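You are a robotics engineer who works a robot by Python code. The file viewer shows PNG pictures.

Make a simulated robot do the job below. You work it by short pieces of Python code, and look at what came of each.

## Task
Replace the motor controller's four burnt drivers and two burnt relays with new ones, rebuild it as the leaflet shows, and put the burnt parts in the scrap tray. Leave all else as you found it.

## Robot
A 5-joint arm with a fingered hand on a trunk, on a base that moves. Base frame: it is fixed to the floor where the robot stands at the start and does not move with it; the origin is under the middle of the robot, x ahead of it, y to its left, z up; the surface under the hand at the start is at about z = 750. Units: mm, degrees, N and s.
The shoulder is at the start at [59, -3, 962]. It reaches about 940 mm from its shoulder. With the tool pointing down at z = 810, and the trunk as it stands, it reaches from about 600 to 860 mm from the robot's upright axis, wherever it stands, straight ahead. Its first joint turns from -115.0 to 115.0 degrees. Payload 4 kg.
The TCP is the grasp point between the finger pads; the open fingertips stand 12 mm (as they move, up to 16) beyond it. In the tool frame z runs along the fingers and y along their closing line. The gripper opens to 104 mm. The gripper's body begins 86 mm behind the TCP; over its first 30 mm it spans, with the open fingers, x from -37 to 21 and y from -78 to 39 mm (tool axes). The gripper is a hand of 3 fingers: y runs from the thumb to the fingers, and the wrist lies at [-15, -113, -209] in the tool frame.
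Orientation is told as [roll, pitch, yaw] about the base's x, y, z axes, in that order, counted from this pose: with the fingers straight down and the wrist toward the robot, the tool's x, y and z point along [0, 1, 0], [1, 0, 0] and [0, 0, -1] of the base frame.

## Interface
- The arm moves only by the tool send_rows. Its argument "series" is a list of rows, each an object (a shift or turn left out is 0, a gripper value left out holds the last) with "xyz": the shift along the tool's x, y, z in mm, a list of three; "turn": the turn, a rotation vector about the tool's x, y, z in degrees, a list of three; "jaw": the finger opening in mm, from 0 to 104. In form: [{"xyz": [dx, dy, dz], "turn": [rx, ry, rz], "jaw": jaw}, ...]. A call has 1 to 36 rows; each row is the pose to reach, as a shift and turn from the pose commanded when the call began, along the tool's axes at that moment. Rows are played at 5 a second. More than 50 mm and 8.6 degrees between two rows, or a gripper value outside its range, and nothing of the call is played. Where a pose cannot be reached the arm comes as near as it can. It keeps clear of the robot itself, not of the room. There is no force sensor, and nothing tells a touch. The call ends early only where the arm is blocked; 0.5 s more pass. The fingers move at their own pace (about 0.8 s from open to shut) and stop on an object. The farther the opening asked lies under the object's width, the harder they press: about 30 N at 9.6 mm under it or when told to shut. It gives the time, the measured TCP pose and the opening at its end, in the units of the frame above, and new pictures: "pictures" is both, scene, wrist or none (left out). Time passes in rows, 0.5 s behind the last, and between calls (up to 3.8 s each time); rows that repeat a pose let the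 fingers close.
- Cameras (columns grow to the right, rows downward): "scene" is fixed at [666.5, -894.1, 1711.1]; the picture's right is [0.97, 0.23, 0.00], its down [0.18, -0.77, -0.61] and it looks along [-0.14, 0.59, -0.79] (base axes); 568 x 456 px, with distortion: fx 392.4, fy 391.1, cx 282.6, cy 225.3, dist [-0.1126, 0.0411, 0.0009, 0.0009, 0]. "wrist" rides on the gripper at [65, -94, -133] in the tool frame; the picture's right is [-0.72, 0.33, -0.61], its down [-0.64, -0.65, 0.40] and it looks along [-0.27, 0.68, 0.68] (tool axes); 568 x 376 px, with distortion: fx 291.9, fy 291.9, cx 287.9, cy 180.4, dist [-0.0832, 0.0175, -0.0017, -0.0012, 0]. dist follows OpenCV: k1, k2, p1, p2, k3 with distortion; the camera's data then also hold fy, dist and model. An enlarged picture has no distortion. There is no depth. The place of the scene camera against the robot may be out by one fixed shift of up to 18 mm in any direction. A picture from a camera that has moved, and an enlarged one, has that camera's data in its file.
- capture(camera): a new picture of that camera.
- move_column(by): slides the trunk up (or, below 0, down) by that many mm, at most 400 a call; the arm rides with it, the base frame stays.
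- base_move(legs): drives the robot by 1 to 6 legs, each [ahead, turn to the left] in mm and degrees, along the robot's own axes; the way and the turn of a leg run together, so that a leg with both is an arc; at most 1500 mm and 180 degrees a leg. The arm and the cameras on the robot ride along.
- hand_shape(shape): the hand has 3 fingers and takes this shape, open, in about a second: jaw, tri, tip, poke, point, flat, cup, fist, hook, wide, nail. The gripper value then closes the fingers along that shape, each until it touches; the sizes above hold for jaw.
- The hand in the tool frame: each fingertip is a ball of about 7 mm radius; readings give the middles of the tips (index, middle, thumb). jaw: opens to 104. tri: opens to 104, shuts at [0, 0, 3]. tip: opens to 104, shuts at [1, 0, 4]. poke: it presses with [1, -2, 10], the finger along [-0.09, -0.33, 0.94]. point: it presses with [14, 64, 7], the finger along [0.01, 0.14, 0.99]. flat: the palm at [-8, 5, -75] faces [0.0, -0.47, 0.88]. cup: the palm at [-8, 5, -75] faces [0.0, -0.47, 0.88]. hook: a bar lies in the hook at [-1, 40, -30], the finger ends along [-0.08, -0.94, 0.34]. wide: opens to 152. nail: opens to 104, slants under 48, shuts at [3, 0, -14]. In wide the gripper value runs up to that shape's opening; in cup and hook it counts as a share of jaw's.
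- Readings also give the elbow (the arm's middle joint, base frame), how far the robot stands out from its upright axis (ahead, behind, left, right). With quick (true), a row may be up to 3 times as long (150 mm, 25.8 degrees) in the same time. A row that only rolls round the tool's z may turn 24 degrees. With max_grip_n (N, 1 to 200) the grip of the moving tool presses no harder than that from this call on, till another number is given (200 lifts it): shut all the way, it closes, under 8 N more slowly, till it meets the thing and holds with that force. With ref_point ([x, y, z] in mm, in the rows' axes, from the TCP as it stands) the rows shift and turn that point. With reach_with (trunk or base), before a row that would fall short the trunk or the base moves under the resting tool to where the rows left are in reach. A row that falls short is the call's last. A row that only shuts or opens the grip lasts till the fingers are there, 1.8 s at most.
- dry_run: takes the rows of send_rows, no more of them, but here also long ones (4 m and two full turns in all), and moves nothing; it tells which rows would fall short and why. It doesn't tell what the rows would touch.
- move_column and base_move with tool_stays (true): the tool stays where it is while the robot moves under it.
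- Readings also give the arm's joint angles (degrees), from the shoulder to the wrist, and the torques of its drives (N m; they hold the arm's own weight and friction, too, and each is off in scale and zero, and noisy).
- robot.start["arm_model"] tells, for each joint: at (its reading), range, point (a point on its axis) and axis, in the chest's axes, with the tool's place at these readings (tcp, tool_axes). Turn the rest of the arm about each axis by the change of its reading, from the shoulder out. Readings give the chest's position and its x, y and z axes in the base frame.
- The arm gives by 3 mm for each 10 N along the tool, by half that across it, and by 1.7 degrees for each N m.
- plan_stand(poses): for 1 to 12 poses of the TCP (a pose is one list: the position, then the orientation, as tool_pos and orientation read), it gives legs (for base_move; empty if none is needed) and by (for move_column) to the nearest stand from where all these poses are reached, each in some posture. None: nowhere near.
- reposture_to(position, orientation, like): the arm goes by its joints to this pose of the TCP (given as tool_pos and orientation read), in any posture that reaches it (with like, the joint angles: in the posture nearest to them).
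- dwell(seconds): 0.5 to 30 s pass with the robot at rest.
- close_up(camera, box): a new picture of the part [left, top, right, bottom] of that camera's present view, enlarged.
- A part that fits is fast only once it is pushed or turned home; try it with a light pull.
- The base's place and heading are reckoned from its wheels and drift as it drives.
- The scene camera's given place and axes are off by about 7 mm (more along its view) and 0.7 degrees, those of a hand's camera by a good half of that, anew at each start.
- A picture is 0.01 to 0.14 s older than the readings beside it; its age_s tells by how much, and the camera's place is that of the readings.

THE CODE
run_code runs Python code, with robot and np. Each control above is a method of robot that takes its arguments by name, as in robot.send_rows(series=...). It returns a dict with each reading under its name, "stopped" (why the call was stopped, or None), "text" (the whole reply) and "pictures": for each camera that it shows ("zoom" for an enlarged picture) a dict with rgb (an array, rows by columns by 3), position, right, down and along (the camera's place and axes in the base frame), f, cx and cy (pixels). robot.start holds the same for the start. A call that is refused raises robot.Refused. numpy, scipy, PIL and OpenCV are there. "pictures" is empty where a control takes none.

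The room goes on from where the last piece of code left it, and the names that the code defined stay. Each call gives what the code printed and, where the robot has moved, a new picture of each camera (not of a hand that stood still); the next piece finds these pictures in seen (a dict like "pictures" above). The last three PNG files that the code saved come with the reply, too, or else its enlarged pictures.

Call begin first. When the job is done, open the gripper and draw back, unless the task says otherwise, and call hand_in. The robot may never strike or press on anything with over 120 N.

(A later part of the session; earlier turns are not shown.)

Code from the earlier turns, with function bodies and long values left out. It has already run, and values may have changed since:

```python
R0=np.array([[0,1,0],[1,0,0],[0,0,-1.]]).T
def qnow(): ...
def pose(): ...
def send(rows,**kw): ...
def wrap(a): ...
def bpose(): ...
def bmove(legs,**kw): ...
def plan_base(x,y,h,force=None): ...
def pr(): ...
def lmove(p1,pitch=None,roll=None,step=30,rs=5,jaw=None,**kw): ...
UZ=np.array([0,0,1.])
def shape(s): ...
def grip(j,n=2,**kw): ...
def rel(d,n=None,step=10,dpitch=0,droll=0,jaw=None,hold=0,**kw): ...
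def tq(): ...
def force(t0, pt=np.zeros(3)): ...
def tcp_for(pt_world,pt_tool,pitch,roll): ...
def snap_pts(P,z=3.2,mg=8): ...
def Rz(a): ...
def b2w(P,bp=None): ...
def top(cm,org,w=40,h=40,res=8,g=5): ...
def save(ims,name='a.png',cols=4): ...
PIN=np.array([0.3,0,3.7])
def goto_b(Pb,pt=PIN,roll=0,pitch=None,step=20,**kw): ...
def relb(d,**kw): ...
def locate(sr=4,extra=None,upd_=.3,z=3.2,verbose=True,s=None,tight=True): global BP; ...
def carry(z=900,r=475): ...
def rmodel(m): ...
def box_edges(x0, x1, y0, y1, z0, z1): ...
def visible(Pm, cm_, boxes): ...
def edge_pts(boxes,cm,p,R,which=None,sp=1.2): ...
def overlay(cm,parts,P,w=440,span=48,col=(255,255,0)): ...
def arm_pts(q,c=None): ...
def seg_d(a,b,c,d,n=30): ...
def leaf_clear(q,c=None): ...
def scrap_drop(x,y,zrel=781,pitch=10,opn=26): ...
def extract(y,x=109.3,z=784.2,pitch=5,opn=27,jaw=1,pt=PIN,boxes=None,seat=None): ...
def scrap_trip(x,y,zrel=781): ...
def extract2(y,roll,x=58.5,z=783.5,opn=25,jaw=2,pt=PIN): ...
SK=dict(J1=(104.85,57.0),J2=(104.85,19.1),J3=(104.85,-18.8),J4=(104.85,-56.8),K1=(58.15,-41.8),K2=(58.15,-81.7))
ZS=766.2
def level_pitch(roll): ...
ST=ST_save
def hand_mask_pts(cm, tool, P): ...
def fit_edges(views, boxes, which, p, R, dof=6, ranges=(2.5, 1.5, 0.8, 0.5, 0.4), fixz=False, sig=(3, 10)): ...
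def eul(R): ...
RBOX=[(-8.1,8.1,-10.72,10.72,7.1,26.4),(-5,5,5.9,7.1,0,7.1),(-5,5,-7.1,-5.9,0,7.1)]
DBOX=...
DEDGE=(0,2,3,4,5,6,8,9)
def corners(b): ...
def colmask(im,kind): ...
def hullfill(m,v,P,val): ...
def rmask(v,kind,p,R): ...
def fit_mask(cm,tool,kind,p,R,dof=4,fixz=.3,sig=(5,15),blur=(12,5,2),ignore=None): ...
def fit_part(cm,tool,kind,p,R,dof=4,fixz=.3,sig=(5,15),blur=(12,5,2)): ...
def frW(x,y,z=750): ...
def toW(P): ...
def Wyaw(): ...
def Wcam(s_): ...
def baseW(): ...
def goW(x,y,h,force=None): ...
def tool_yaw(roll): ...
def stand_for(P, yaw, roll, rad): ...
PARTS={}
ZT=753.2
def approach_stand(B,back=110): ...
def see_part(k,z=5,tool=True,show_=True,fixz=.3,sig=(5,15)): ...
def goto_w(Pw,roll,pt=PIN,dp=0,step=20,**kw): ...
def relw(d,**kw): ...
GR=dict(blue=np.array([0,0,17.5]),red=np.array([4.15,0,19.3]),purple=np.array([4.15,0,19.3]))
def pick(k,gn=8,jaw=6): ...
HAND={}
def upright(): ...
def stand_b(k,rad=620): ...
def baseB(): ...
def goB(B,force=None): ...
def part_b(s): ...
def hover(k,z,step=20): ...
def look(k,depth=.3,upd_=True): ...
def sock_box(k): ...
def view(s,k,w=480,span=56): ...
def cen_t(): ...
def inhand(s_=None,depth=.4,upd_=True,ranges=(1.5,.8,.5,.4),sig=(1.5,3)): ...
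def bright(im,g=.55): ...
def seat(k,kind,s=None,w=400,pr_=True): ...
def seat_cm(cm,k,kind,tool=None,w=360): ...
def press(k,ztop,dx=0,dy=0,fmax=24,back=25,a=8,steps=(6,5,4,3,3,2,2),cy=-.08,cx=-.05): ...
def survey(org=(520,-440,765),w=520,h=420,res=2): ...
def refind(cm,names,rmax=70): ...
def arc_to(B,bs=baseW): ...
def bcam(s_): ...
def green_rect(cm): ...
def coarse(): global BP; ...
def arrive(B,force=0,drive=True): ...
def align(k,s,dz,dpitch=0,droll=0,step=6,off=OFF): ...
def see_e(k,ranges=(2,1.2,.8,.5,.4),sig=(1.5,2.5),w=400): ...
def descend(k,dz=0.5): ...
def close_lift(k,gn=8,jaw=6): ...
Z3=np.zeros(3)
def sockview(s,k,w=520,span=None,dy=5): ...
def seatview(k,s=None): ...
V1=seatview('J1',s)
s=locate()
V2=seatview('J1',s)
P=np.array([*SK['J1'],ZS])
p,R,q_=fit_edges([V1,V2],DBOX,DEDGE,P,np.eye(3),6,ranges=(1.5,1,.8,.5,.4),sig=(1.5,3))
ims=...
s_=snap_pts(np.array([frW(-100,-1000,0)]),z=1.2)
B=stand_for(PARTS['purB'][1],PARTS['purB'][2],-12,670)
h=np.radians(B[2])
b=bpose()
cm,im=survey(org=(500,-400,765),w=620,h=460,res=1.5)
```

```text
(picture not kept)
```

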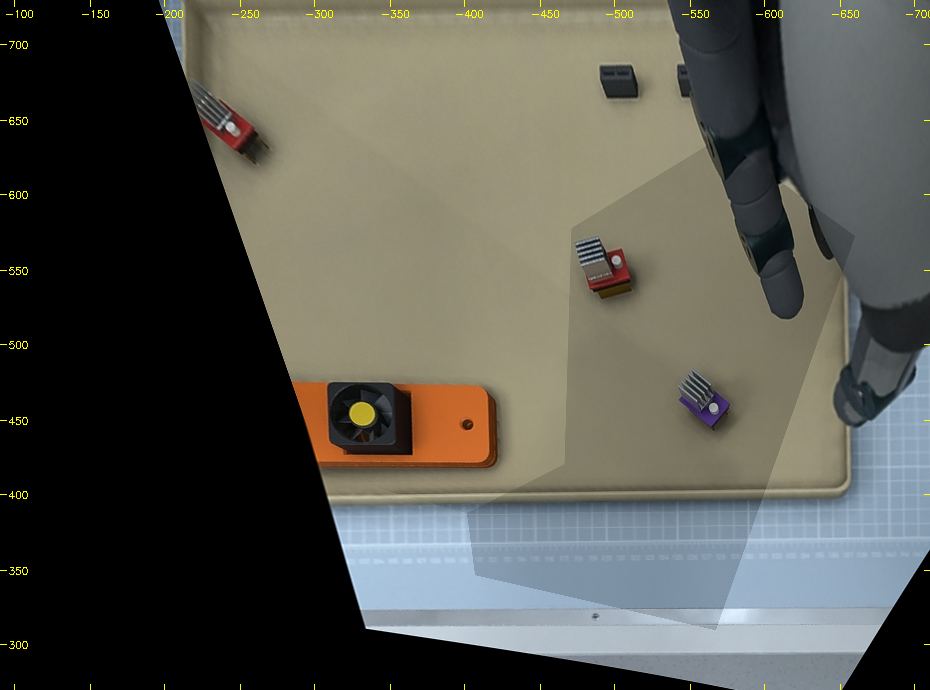

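```python
def go_over(k,roll,rad,dp=5,off=0):
    for i in range(2): v=see_part(k,show_=False,fixz=.05)
    B=stand_for(PARTS[k][1],PARTS[k][2]+off,roll,rad);print(B);arc_to(B)
    p=np.r_[PARTS[k][1][:2],ZT]+Rz(PARTS[k][2])@GR[PARTS[k][0]]
    goto_w(p+[0,0,100],roll,dp=dp,jaw=32);goto_w(p+[0,0,50],roll,dp=dp)
    v=see_part(k,fixz=.05,sig=(6,8));yo=wrap(eul(v['tool'][1]@R0.T)[2]-eul(v['R'])[2]-off);print('yaw off',yo,ST['gripper_width'],ST['orientation'],qnow());return yo
yo=go_over('purB',-12,670)
if abs(yo)<2.5: v=descend('purB',dz=.2)
```

```text
purB [462.74, -559.5, 753.18] 49.83 (0.84, (578, 0.84), [-0.47, -0.14, -0.01])
purB [462.74, -559.49, 753.18] 49.87 (0.84, (576, 0.83), [-0.47, -0.12, -0.01])
[ -43.5 -998.4   40.3]
base [ -44.8 -996.    40.5] wanted [ -43.5 -998.4   40.3]
purB [460.0, -554.3, 753.19] 50.03 (0.85, (554, 0.85), [-0.66, -0.1, -0.0])
yaw off -0.27000000000001023 32.1 [-6.5, 5.0, 29.8] [  0.3  48.3  95.3   3.9 -12. ]
purB [460.0, -554.3, 753.2] 50.06 (556, 0.85) e [-2.84, 4.89, -49.86] yaw off -0.3
  F [ 0.5 -0.3  0.1]
purB [459.72, -555.18, 753.17] 50.08 (462, 0.76) e [-0.45, -0.5, -17.74] yaw off 0.3
  F [ 0.6 -0.1 -0.9]
purB [460.79, -554.26, 753.23] 49.72 (426, 0.81) e [1.12, 0.56, -1.29] yaw off 0.6
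at 1454 s; pictures: scene, wrist, t.png, a.png
```

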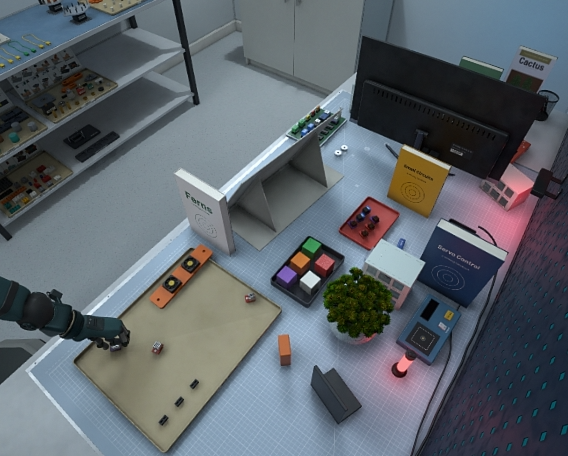

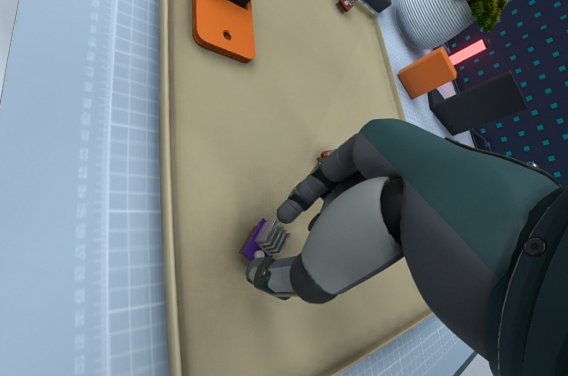

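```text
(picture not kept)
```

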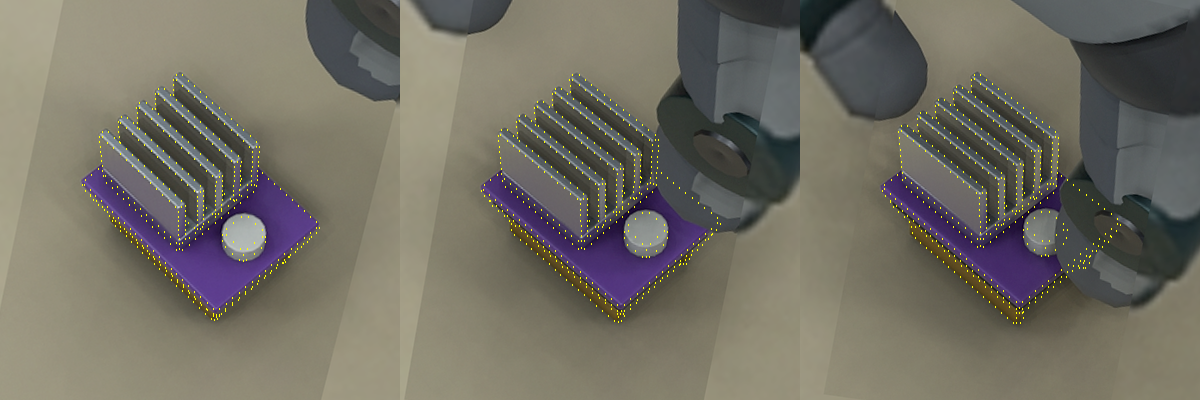

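```python
relw(v['e']*[.7,.7,0]+[0,0,-.6],hold=1);close_lift('purB')
```

```text
w 14.5 [0.3, 12.1, 3.3] [-1.1, -14.3, 1.9] [ 0.1 -0.2  0.3]
purB [459.49, -555.24, 753.18] 50.83 (329, 0.68) e [-0.51, -0.27, 0.03] yaw off -0.4
  in hand: shift [-0.43, 0.17, 0.47] turn [-0.3  0.4  0. ] (328, 0.72) w 14.5 cen [0.73, -0.86, 3.25] mid [-0.4, -1.1, 2.6]
[  4.  -11.4   9.5   7.3]
at 1458 s; pictures: scene, wrist, t.png, a.png
```

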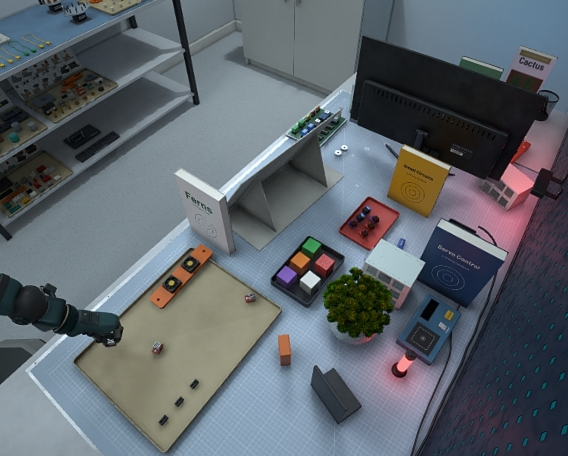

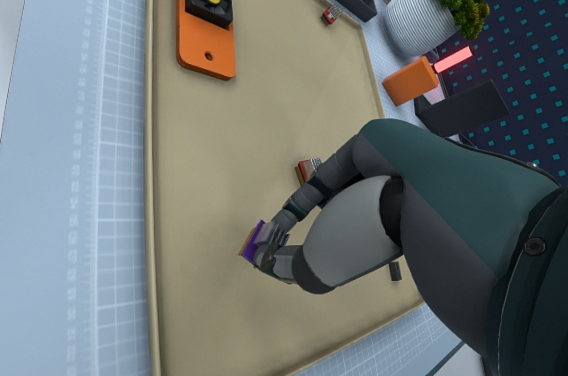

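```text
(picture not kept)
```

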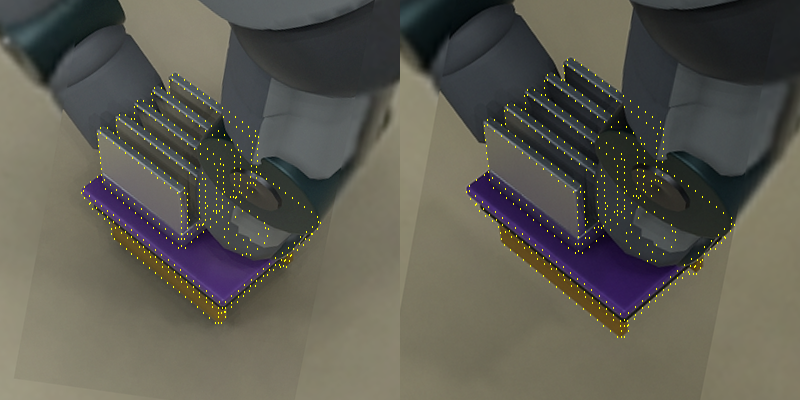

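```python
_plan0=plan_base
def plan_base(x,y,h,force=None):
    l=_plan0(x,y,h,force)
    if abs(l[1][0])>1450: l=[l[0],[l[1][0]/2,0],[l[1][0]/2,0],l[2]]
    return l
PARTS.pop('purB');rel([0,0,60],step=15);carry(950);bmove([[-170,0]]);im=inhand(depth=.4);print(np.round(upright(),1),stand_b('J4'))
s=arrive(stand_b('J4')-[20,0,0]);save([im])
```

```text
in hand: shift [-0.18, 0.03, 0.17] turn [-0.1  0.5 -0.1] (334, 0.74) w 14.5 cen [0.79, -0.89, 3.11] mid [-0.4, -1.1, 2.6]
[  3.6 -11.    9.1   7.7] [-508.5   34.    -9.1]
base b [-528.    37.3   -6.1] wanted [-528.5   34.    -9.1]
coarse [61.  3.] [141. 209.]
loc n=14/14 med 0.33 tool_b [-94.84, -15.19, 898.7] rpy [-0.06, 12.29, -9.45] BP_T [477.8 509.1] 5.10
base b [-590.6   50.8   -7.4]
at 1479 s; pictures: scene, wrist, t.png, a.png
```

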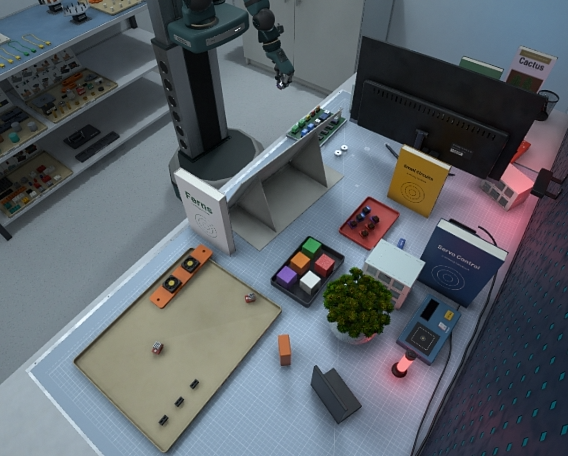

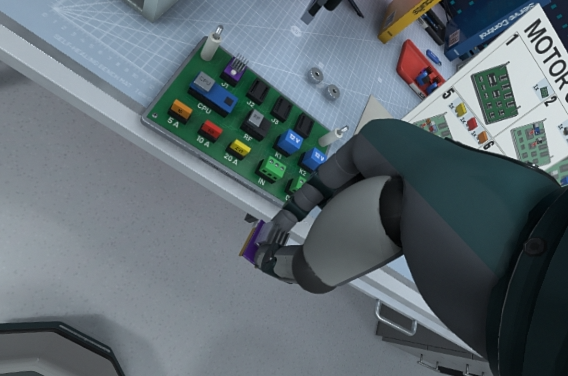

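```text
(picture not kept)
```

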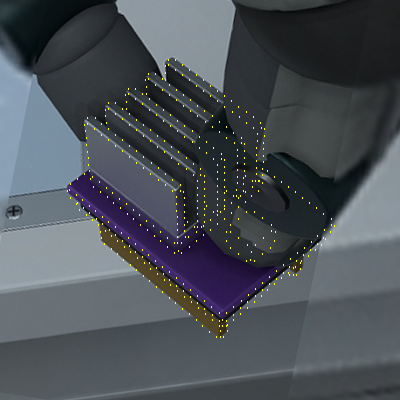

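```python
arc_to(stand_b('J4'),baseB);s=locate(sr=8,upd_=1,tight=False)
hover('J4',850);s=locate(upd_=.7);hover('J4',815);hover('J4',790,step=10);s,im=look('J4',depth=.4);save([im,view(s,'J4',w=400)])
```

```text
base [-507.5   33.5   -9.3] wanted [-508.5   34.    -9.1]
loc n=16/16 med 0.37 tool_b [-14.29, -48.22, 899.11] rpy [0.01, 12.12, -11.28] BP_T [477. 510.] 5.21
loc n=12/12 med 0.31 tool_b [109.24, -59.09, 872.44] rpy [-5.98, 4.27, -0.36] BP_T [478.  510.6] 5.16
  in hand: shift [0.08, 0.04, 0.29] turn [0.2 0.1 1. ] (279, 0.78) w 14.3 cen [0.81, -0.79, 2.82] mid [0.25, -0.95, 2.55]
  part-socket [-0.48, -1.49, 24.33] rpy [-0.1  0.   1.4] n 10
at 1485 s; pictures: scene, wrist, t.png, a.png
```

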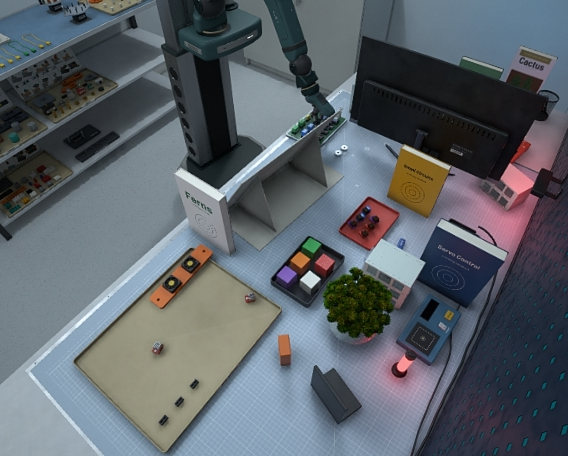

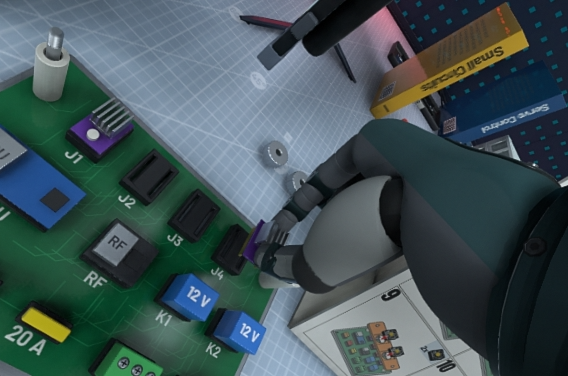

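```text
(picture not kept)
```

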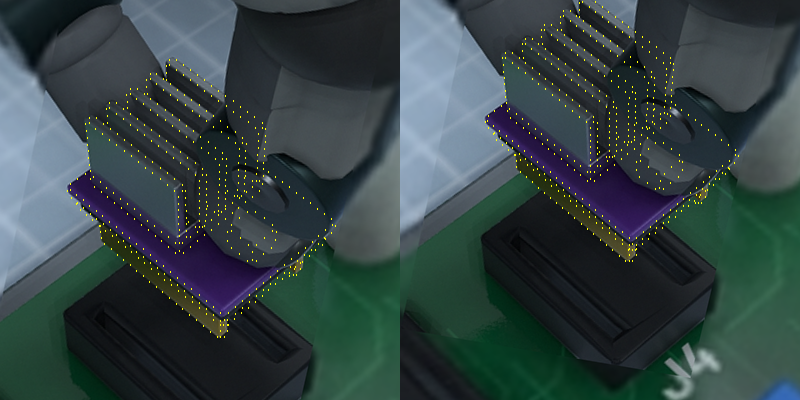

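```python
def enter(k,s,off=Z3):
    t0=tq();align(k,s,11.5,off=off);F=force(t0,PIN);assert np.linalg.norm(F)<5,F
    s,im=look(k,depth=.3)
    for i in range(2):
        align(k,s,9,off=off);s,im=look(k,depth=.3);p,R=part_b(s);e=np.array([*SK[k],0])+off-p
        if np.linalg.norm(e[:2])<.7:break
    ims=sockview(s,k,w=400)[:1];e[2]=-2;e[:2]*=.7
    t0=tq();relb(e,hold=1);print(force(t0,PIN))
    for i in range(3):
        rel([0,0,-2]);F=force(t0,PIN);print(F,ST['tool_pos'][2],ST['gripper_width'])
        if F[2]<-6:break
    s,im=look(k,depth=.6);save(ims+[im]+sockview(s,k,w=400)[:1]);return t0
t0=enter('J4',s)
```

```text
in hand: shift [0.01, 0.03, -0.0] turn [ 0.2 -0.1  0.4] (290, 0.79) w 14.3 cen [0.79, -0.82, 2.82] mid [0.25, -0.95, 2.55]
  part-socket [0.26, 0.64, 11.72] rpy [ 0.3 -0.1  1.9] n 10
  in hand: shift [0.22, -0.17, -0.14] turn [-0.2 -0.4  0.3] (286, 0.81) w 14.3 cen [0.72, -0.71, 2.93] mid [0.25, -0.95, 2.55]
  part-socket [-0.19, -0.09, 8.76] rpy [ 0.  -0.5  2.2] n 10
[-1.  -0.5  0.6]
[ 0.7  0.1 -3.7] 794.2 14.3
[ 0.9  0.2 -6.1] 794.3 13.7
  in hand: shift [0.67, -0.56, -0.4] turn [-0.4 -1.7  0.4] (275, 0.73) w 13.7 cen [0.37, -0.6, 3.24] mid [0.5, -0.8, 3.05]
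  part-socket [0.98, -0.38, 4.98] rpy [-0.4 -2.2  2.6] n 10
at 1488 s; pictures: scene, wrist, t.png, a.png
```

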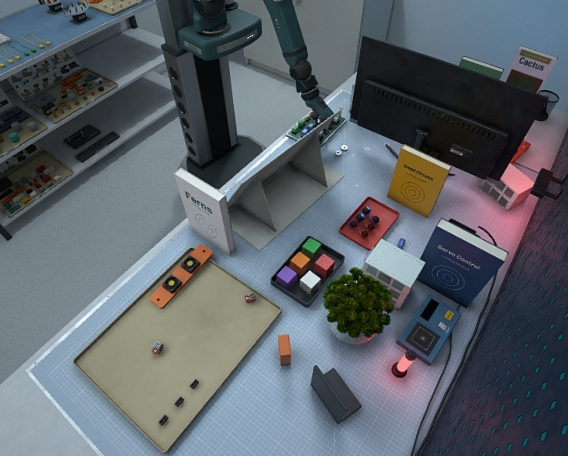

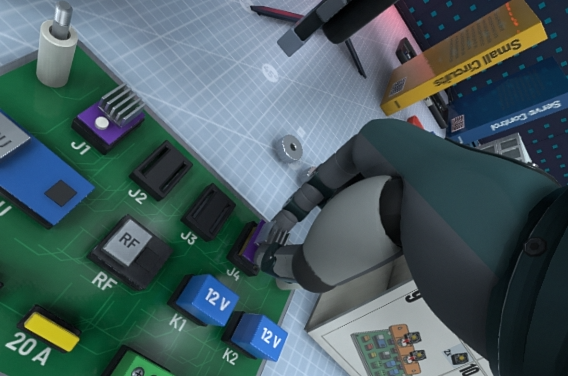

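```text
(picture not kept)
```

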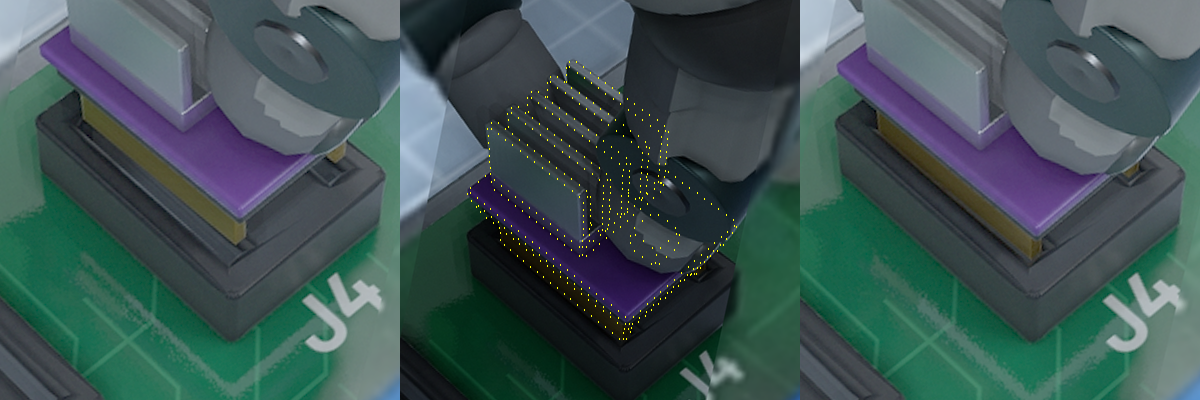

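```python
def push_in(k,t0,fm=12.5,n=8):
    for i in range(n):
        rel([0,0,-2]);F=force(t0,PIN);print(F,ST['tool_pos'][2],ST['gripper_width'])
        if F[2]<-fm:break
    s,im=look(k,depth=.6);save([im]+sockview(s,k,w=400)[:1]);return s
s=push_in('J4',t0)
```

```text
[ 1.2  0.3 -8.1] 792.1 14.0
[  1.6   0.1 -10.4] 791.0 14.1
[ 0.7  0.4 -7.8] 788.3 14.0
[  2.    0.3 -11.8] 788.2 14.0
[  3.   -0.4 -14.3] 788.2 14.0
  in hand: shift [0.03, -0.15, -0.47] turn [ 0.4  1.  -1.8] (261, 0.78) w 14.0 cen [0.01, -0.16, 3.79] mid [0.4, -1.2, 3.45]
  part-socket [1.32, -0.72, -0.9] rpy [ 0.1 -1.3  0.7] n 10
at 1490 s; pictures: scene, wrist, t.png, a.png
```

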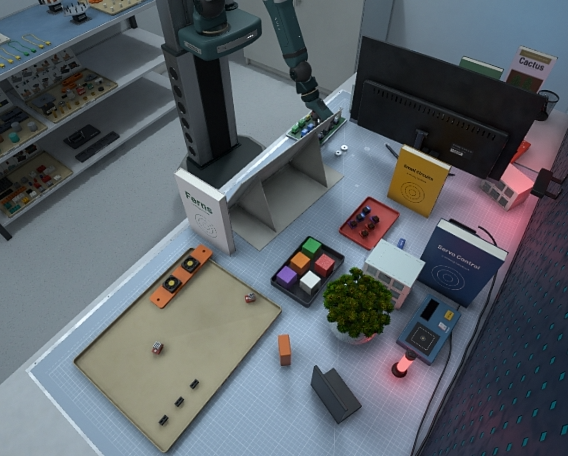

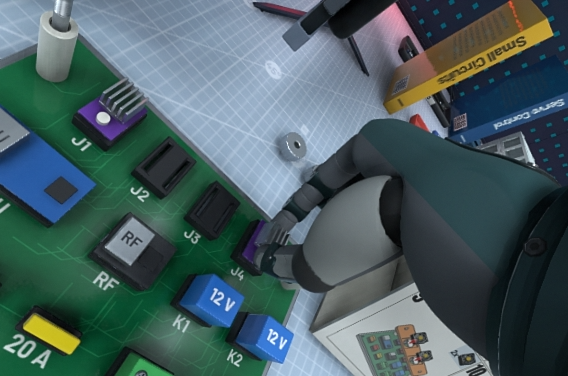

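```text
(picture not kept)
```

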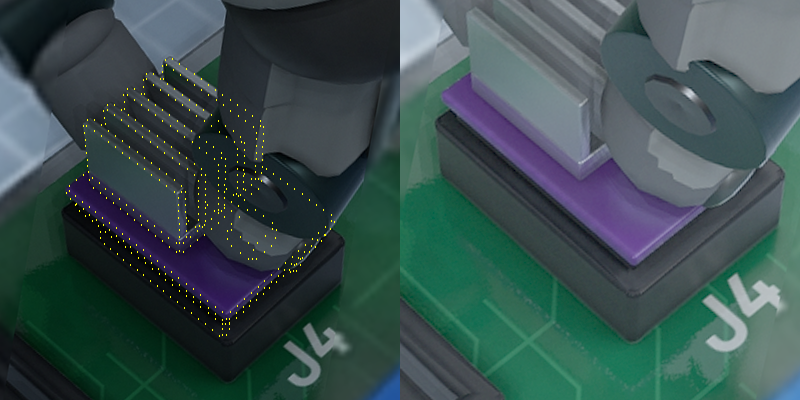

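```python
def release_press(k):
    rel([0,0,5]);print(force(t0,PIN));grip(26,3);rel([0,0,28],step=8);relb([-60,0,35],step=15)
    shape('point');press(k,ZS+23.3+.4,dx=2.5,dy=0,fmax=24,steps=(6,5,4,3,3,2),cx=-.03)
def seat2(ks,views):
    V={k:[] for k in ks}
    for Pb in views:
        goto_b(Pb,Z3,roll=0,pitch=8);s=locate(verbose=False)
        for k in ks: V[k].append(seatview(k,s))
    ims=[]
    for k in ks:
        P=np.array([*SK[k],ZS]);bx,wh=(RBOX,(0,)) if k[0]=='K' else (DBOX,DEDGE)
        p,R,q_=fit_edges(V[k],bx,wh,P+[0,0,.4],np.eye(3),6,ranges=(1.5,1,.8,.5,.4),sig=(1.5,3));print(k,np.round(p-P,2).tolist(),eul(R),q_)
        ims+=[bright(overlay(v[0],[(bx,p,R)],P+UZ*12,w=340,span=46)[0],.7) for v in V[k]]
    save(ims)
release_press('J4');relb([-10,0,30]);seat2(['J4','J1','K1','K2'],[[40,30,860],[30,-85,860]])
```

```text
[ 0.7  0.3 -5.5]
  press 6 [ 1.5  2.3 -6. ] ball [-1.5  0.8 -2.1] [12.9, 63.4, -0.3]
  press 11 [  4.9   1.5 -14.4] ball [ 0.5  1.  -2.2] [12.9, 63.4, -0.3]
  press 15 [  4.9   2.1 -17.1] ball [-1.8  1.1 -0.9] [12.9, 63.4, -0.3]
  press 18 [  7.    3.1 -22.5] ball [-1.7  1.4 -3.7] [13.7, 64.3, -0.1]
  press 21 [  6.7   3.1 -25. ] ball [-1.2  0.6 -1.7] [14.1, 63.9, -1.7]
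Traceback (most recent call last):
  File "code195", line 15, in <module>
    release_press('J4');relb([-10,0,30]);seat2(['J4','J1','K1','K2'],[[40,30,860],[30,-85,860]])
                                         ~~~~~^^^^^^^^^^^^^^^^^^^^^^^^^^^^^^^^^^^^^^^^^^^^^^^^^^
  File "code195", line 12, in seat2
    p,R,q_=fit_edges(V[k],bx,wh,P+[0,0,.4],np.eye(3),6,ranges=(1.5,1,.8,.5,.4),sig=(1.5,3));print(k,np.round(p-P,2).tolist(),eul(R),q_)
           ~~~~~~~~~^^^^^^^^^^^^^^^^^^^^^^^^^^^^^^^^^^^^^^^^^^^^^^^^^^^^^^^^^^^^^^^^^^^^^^^
  File "code124", line 27, in fit_edges
    u0,v0=np.maximum(uv.min(0).astype(int)-60,0);u1,v1=uv.max(0).astype(int)+60;im=np.sqrt(cv2.GaussianBlur(cm['rgb'][v0:v1,u0:u1].astype('f4'),(0,0),.7)+4)
                     ~~~~~~^^^
ValueError: zero-size array to reduction operation minimum which has no identity
at 1509 s; pictures: scene, wrist, t.png
```

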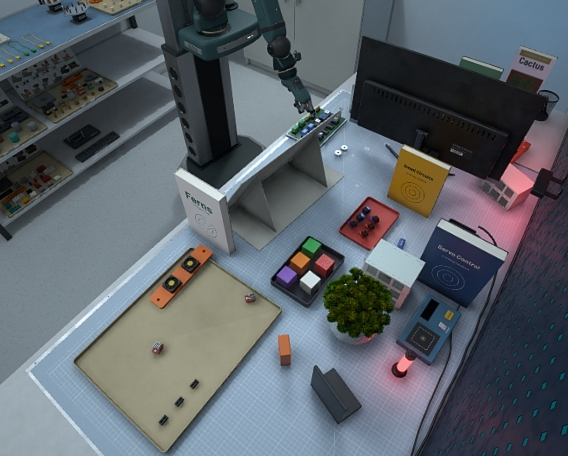

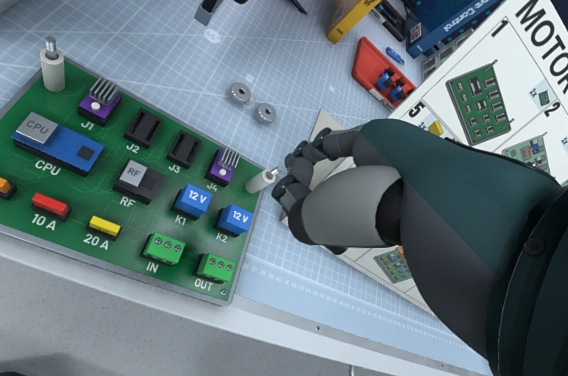

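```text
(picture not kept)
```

```python
def seat2(ks,views):
    V={k:[] for k in ks}
    for Pb in views:
        goto_b(Pb,Z3,roll=0,pitch=8);s=locate(verbose=False)
        for k in ks:
            v=seatview(k,s)
            if not hand_mask_pts(v[0],v[1],np.array([[*SK[k],ZS+15]]))[0]: V[k].append(v)
    ims=[]
    for k in ks:
        if not V[k]:continue
        P=np.array([*SK[k],ZS]);bx,wh=(RBOX,(0,)) if k[0]=='K' else (DBOX,DEDGE)
        p,R,q_=fit_edges(V[k],bx,wh,P+[0,0,.4],np.eye(3),6,ranges=(1.5,1,.8,.5,.4),sig=(1.5,3));print(k,len(V[k]),np.round(p-P,2).tolist(),eul(R),q_)
        ims+=[bright(overlay(v[0],[(bx,p,R)],P+UZ*12,w=340,span=46)[0],.7) for v in V[k]]
    save(ims)
seat2(['J4','J1','K1','K2'],[[30,-85,860],[80,-45,850]])
```

```text
J4 2 [0.43, 0.01, 0.68] [ 0.  -0.7  0.9] (1117, 0.91)
J1 2 [0.51, -0.05, 0.51] [-0.  -1.  -0.1] (1140, 0.91)
K1 2 [-0.53, 0.34, 1.1] [0.5 0.9 0.4] (400, 0.94)
K2 2 [-0.55, 0.1, 0.95] [-0.5  0.8 -0.7] (409, 0.88)
at 1511 s; pictures: scene, wrist, t.png, a.png
```

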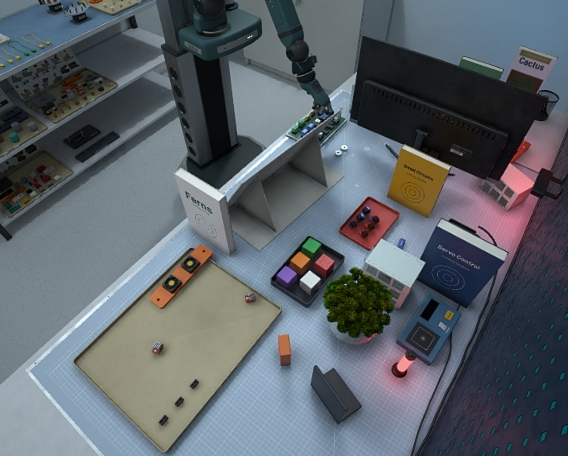

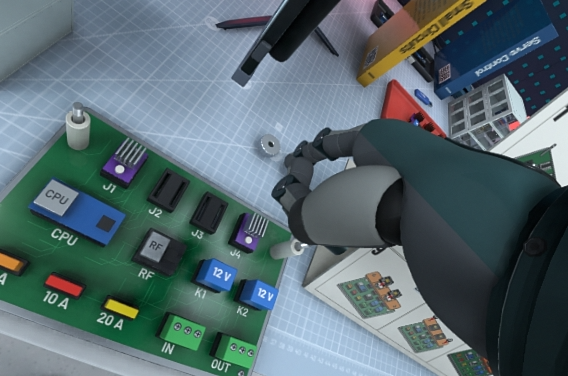

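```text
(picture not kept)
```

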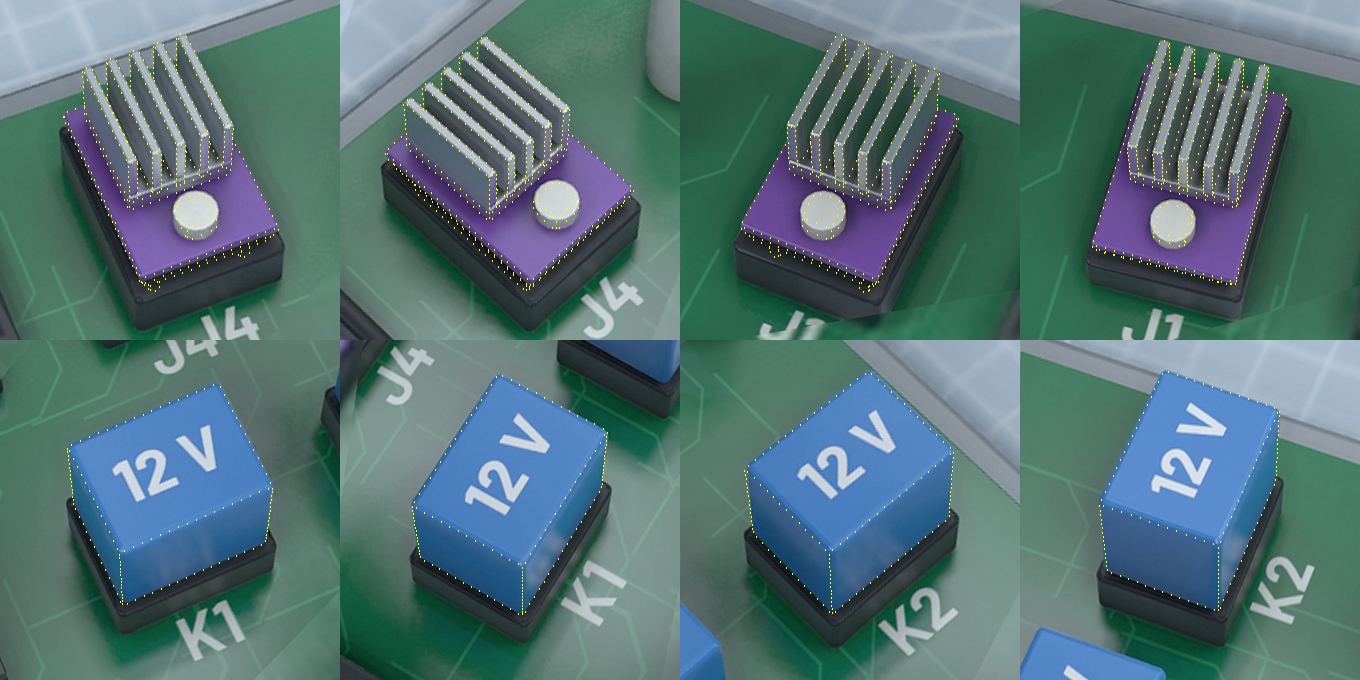

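```python
relb([-60,30,45],step=20);shape('tip');grip(32,1);carry(950)
PARTS['redB']=('red',np.array([527.,-490,ZT]),105.);PARTS['redA']=('red',np.array([622.,-238,ZT]),50.)
B=stand_for(PARTS['redB'][1],15,12,660);h=np.radians(B[2]);print(B)
goW(B[0]-130*np.cos(h),B[1]-130*np.sin(h),B[2],force=0)
b=bpose();lmove(np.r_[b[:2],0]+Rz(b[2])@np.array([760,0,900]),0,0)
cm,im=survey(org=(500,-400,765),w=620,h=460,res=1.5);save([im]);refind(cm,['redB','redA'])
```

```text
[ -63.8 -785.    24.5]
base W [-153.3 -858.4   23.9]
{'redB': [15.0, -8.0], 'redA': [18.0, -9.0]}
at 1534 s; pictures: scene, wrist, t.png, a.png
```

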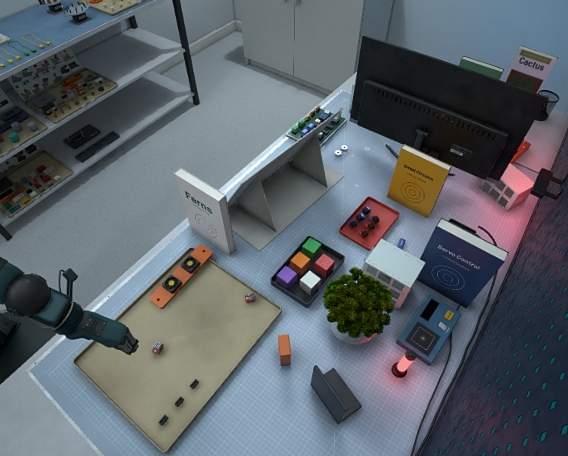

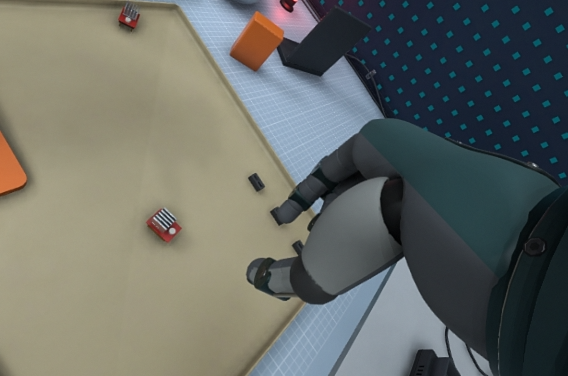

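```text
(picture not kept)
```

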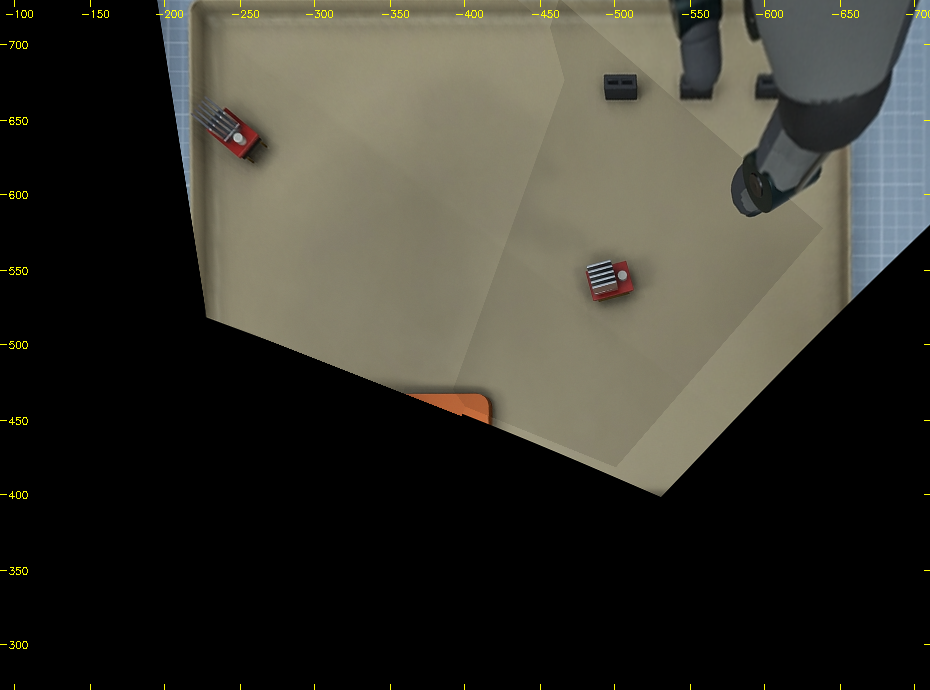

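```python
see_part('redA',show_=False,fixz=.05)
yo=go_over('redB',12,660,dp=0,off=-90)
if abs(yo)<4: v=descend('redB',dz=-.3)
```

```text
redA [642.25, -244.31, 753.26] 50.26 (0.89, (661, 0.85), [-0.21, -0.22, 0.05])
redB [543.3, -496.56, 753.22] 105.09 (0.87, (456, 0.89), [-0.37, -0.07, 0.03])
redB [543.28, -496.55, 753.22] 105.09 (0.87, (456, 0.89), [-0.37, -0.07, 0.03])
[ -47.1 -792.5   24.6]
base [ -50.4 -793.    24.6] wanted [ -47.1 -792.5   24.6]
redB [543.53, -496.17, 753.22] 104.91 (0.79, (446, 0.71), [-0.53, 0.09, 0.01])
yaw off 0.38999999999998636 32.2 [7.2, 0.2, -3.3] [ -0.2  46.6 102.7  -6.8  12. ]
redB [543.56, -496.15, 753.21] 105.04 (446, 0.75) e [-2.01, -0.16, -49.37] yaw off -89.7
  F [ 0.3  0.5 -0.7]
redB [542.35, -497.1, 753.21] 105.17 (399, 0.8) e [0.66, -0.19, -17.4] yaw off -89.9
  F [-0.8 -0.1  1.1]
redB [542.17, -496.35, 753.17] 104.43 (308, 0.72) e [-0.9, -0.38, -0.68] yaw off -89.1
at 1542 s; pictures: scene, wrist, t.png, a.png
```

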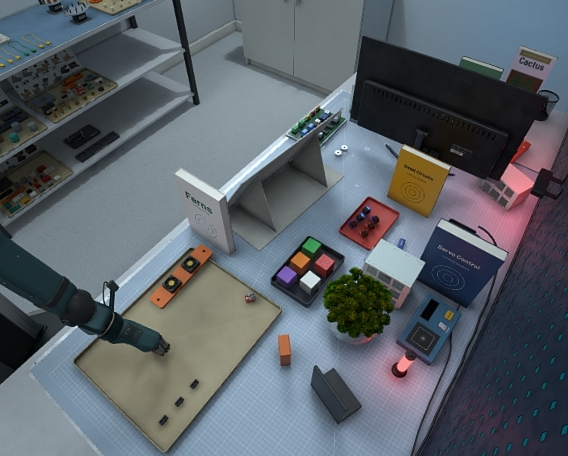

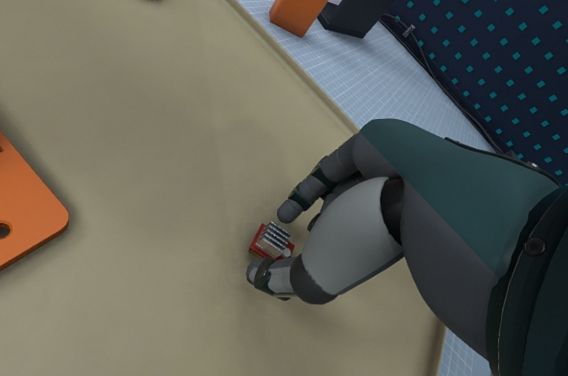

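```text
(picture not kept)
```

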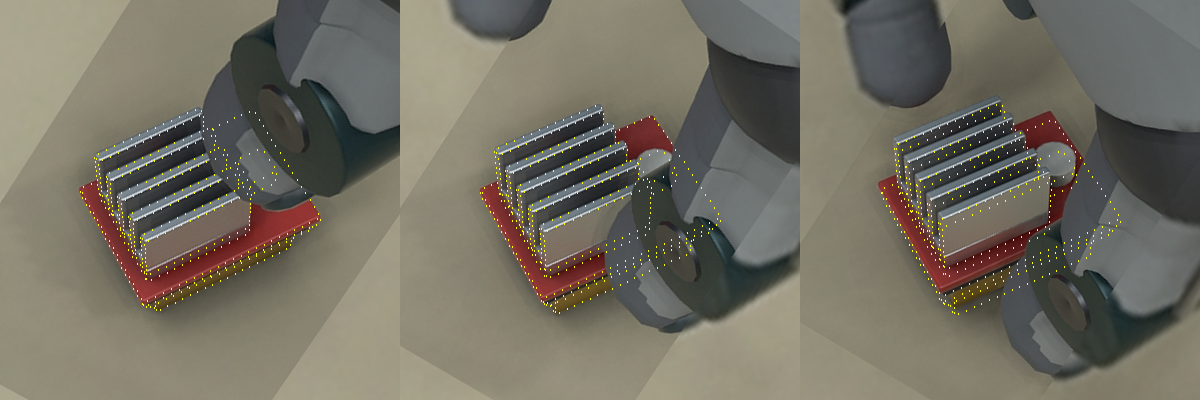

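```python
close_lift('redB')
```

```text
w 14.4 [0.9, 11.8, 3.0] [0.5, -13.8, 1.9] [ 0.3 -0.4 -0.5]
redB [543.37, -496.39, 753.23] 107.5 (293, 0.81) e [0.2, -0.35, -0.86] yaw off -92.2
  in hand: shift [0.5, 0.38, 0.79] turn [-0.5 -0.9  0. ] (294, 0.87) w 14.4 cen [0.09, -0.45, 3.68] mid [0.7, -1.0, 2.45]
[-0.1 10.6 83.8 17.8]
at 1545 s; pictures: scene, wrist, t.png, a.png
```

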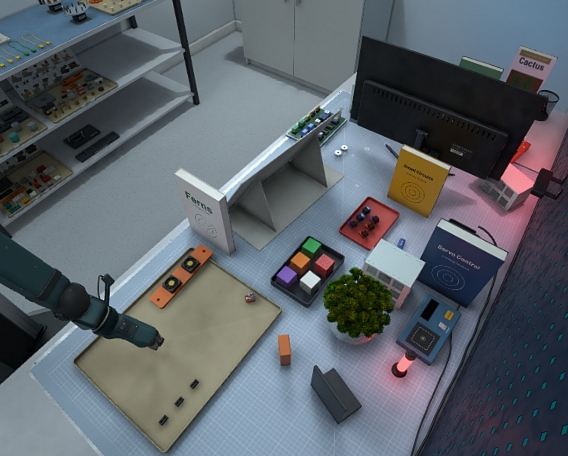

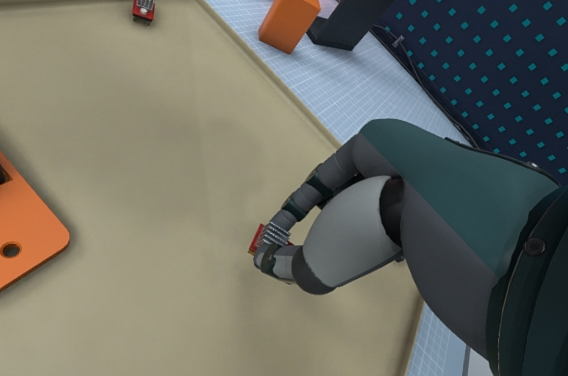

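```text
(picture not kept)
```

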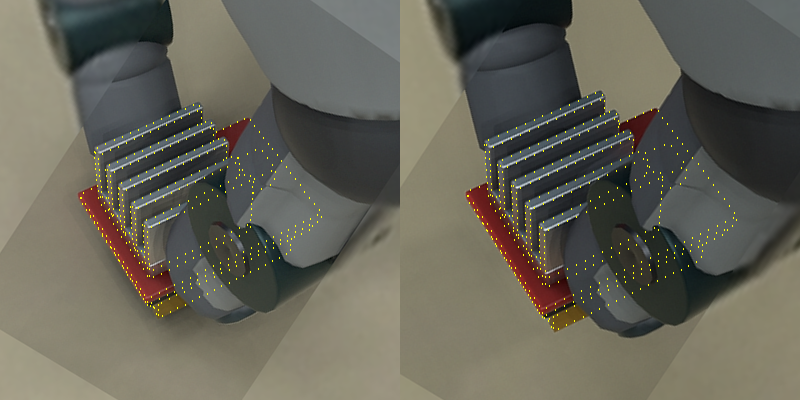

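```python
rel([0,0,60],step=15);a_,r_=upright()[:2];b=bpose();lmove(np.r_[b[:2],0]+Rz(b[2])@np.array([480,15,950]),a_,r_,step=25)
bmove([[-140,0]]);Pp=np.array([470,-540,ZT]);B=np.r_[(Pp-Rz(-35)@np.array([680,18,0]))[:2],-35];print(B)
goW(*B,force=1)
a_,r_=upright()[:2];p,R=tcp_for(frW(Pp[0],Pp[1],ZT+130),HAND['p'],a_,r_);lmove(p,a_,r_,step=20);im=inhand(depth=.3);print(np.round(upright(),1))
s_=snap_pts(np.array([frW(*Pp)]),z=2);save([im,top(Wcam(s_),np.array([520,-500,ZT]),360,300,1.5,g=50)])
```

```text
[ -97.3 -164.7  -35. ]
base W [-136.8 -150.2  -32.4]
  in hand: shift [0.24, -0.6, -0.62] turn [-1.8  1.6  0.4] (262, 0.79) w 12.6 cen [0.77, -0.53, 4.51] mid [1.1, -1.35, 3.3]
[ 1.5 13.7 81.7 20.4]
at 1566 s; pictures: scene, wrist, t.png, a.png
```

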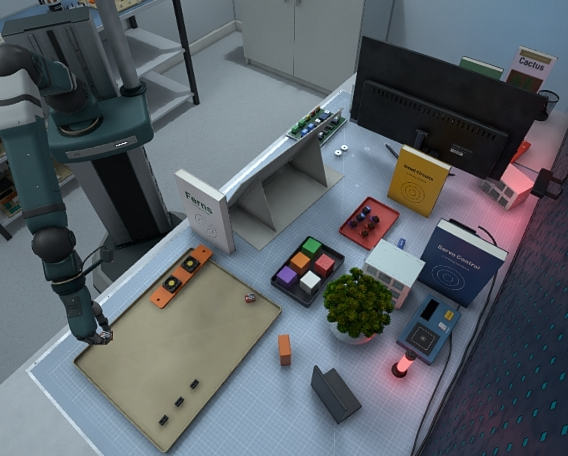

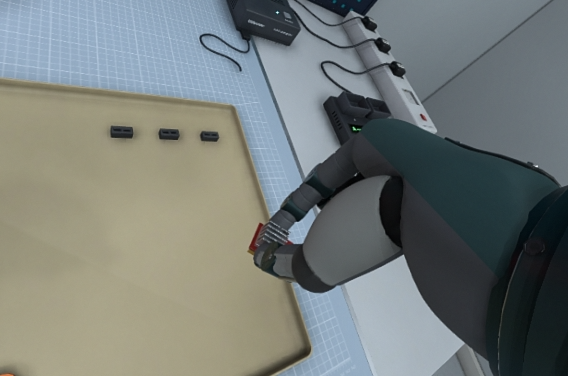

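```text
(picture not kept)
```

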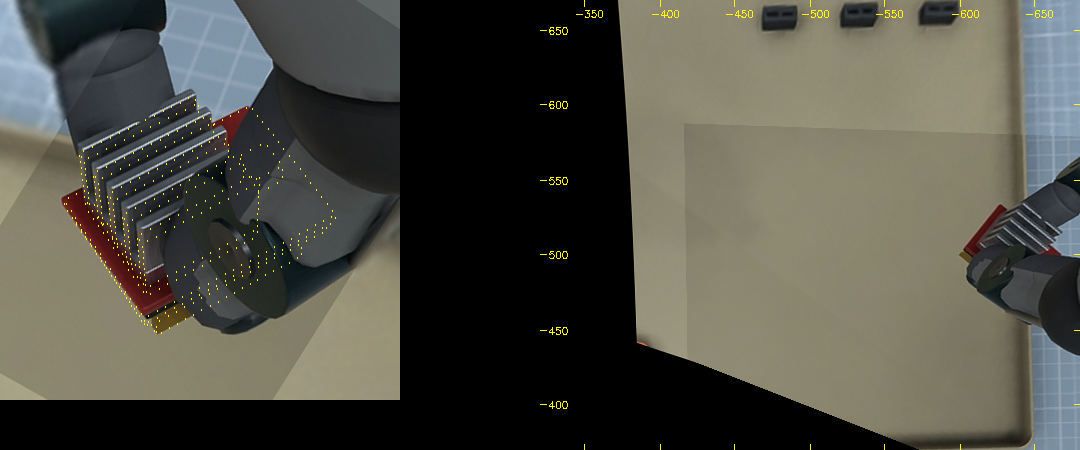

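```python
print(pr());a_,r_=pr();p,R=tcp_for(frW(465,-535,ZT+25),HAND['p'],a_,r_);lmove(p,a_,r_,step=15);im=inhand(depth=.2,ranges=(2,1.2,.8,.5,.4));print(np.round(upright(),1))
p,R=pose();zb=(p+R@HAND['p'])[2];print(zb);rel([0,0,ZT+3-zb],step=6,hold=1);t0=tq()
for i in range(6):
    rel([0,0,-1.2]);F=force(t0,PIN);p,R=pose();print(F,(p+R@HAND['p'])[2])
    if F[2]<-3 and i>=2:break
im2=inhand(depth=.5);save([im,im2])
```

```text
(np.float64(0.0), np.float64(10.6))
  in hand: shift [-0.59, 0.12, -0.22] turn [-0.4  0.3 -2.5] (228, 0.85) w 11.8 cen [0.25, -0.56, 4.68] mid [1.2, -0.95, 3.85]
[ 1.8 14.3 78.7 20.3]
777.3344554455641
[ 0.4 -0.9 -1.3] 755.4344554455641
[ 0.7 -0.5 -1.4] 754.4344554455641
[ 0.4 -0.3 -0.6] 753.9344554455641
[ 0.  -0.  -0.5] 751.9344554455641
[ 0.7 -0.3 -2.6] 751.6350586693613
[ 1.  -0.3 -4.6] 752.5350586693613
  in hand: shift [-0.32, -0.75, -0.73] turn [-0.3 -0.1 -0.3] (268, 0.79) w 11.8 cen [-0.18, 0.13, 5.32] mid [1.0, -1.45, 3.8]
at 1571 s; pictures: scene, wrist, t.png, a.png
```

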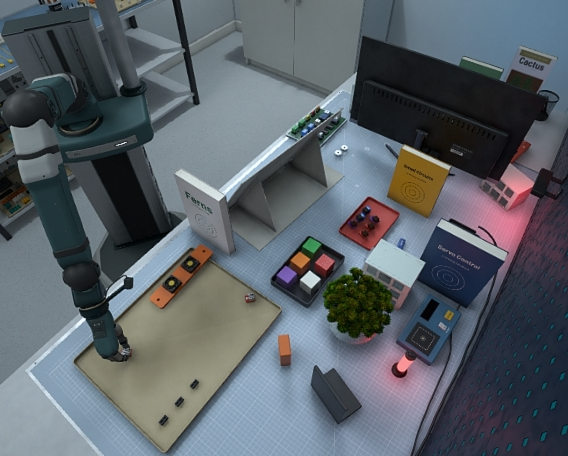

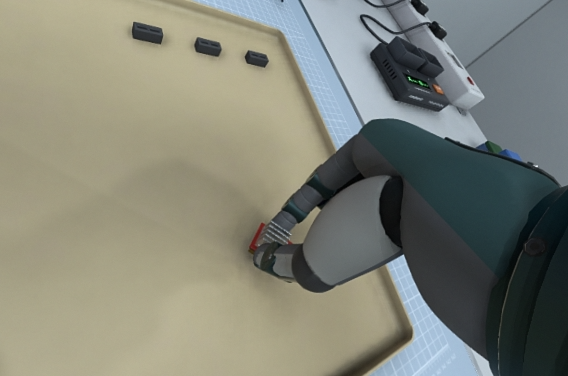

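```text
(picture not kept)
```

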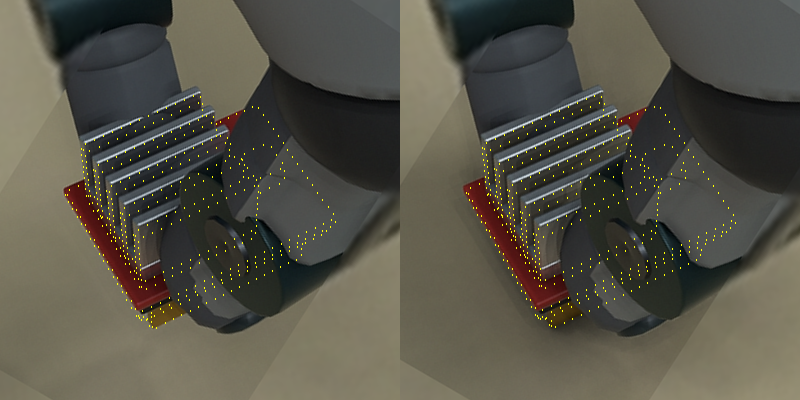

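```python
rel([0,0,1.5]);p,R=pose();Pw=toW(p+R@HAND['p']);yw=eul(Rz(-Wyaw())@R@HAND['R'])[2];print(Pw,yw)
send([{'jaw':j} for j in (12,16,20,24,30,32)]);rel([0,0,60],step=8);PARTS['redB']=('red',np.r_[Pw[:2],ZT],yw+3)
v=see_part('redB',fixz=.05)
```

```text
[ 465.6 -537.   752. ] 47.27
redB [464.53, -536.33, 753.25] 47.57 (0.83, (504, 0.77), [-0.17, 0.42, 0.04])
at 1576 s; pictures: scene, wrist, t.png, a.png
```

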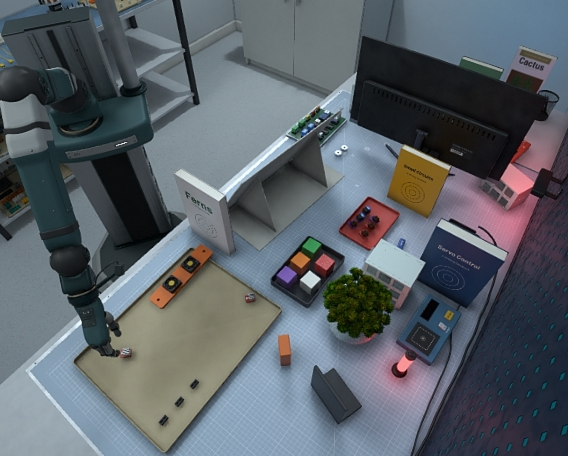

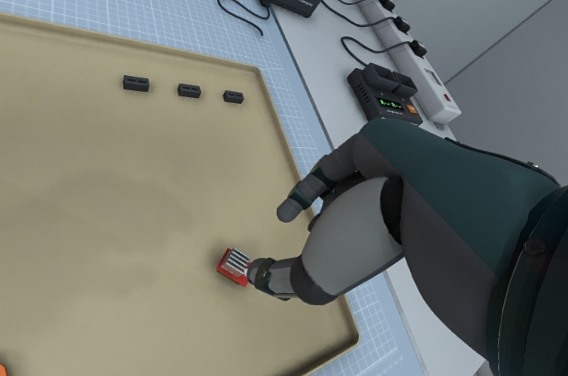

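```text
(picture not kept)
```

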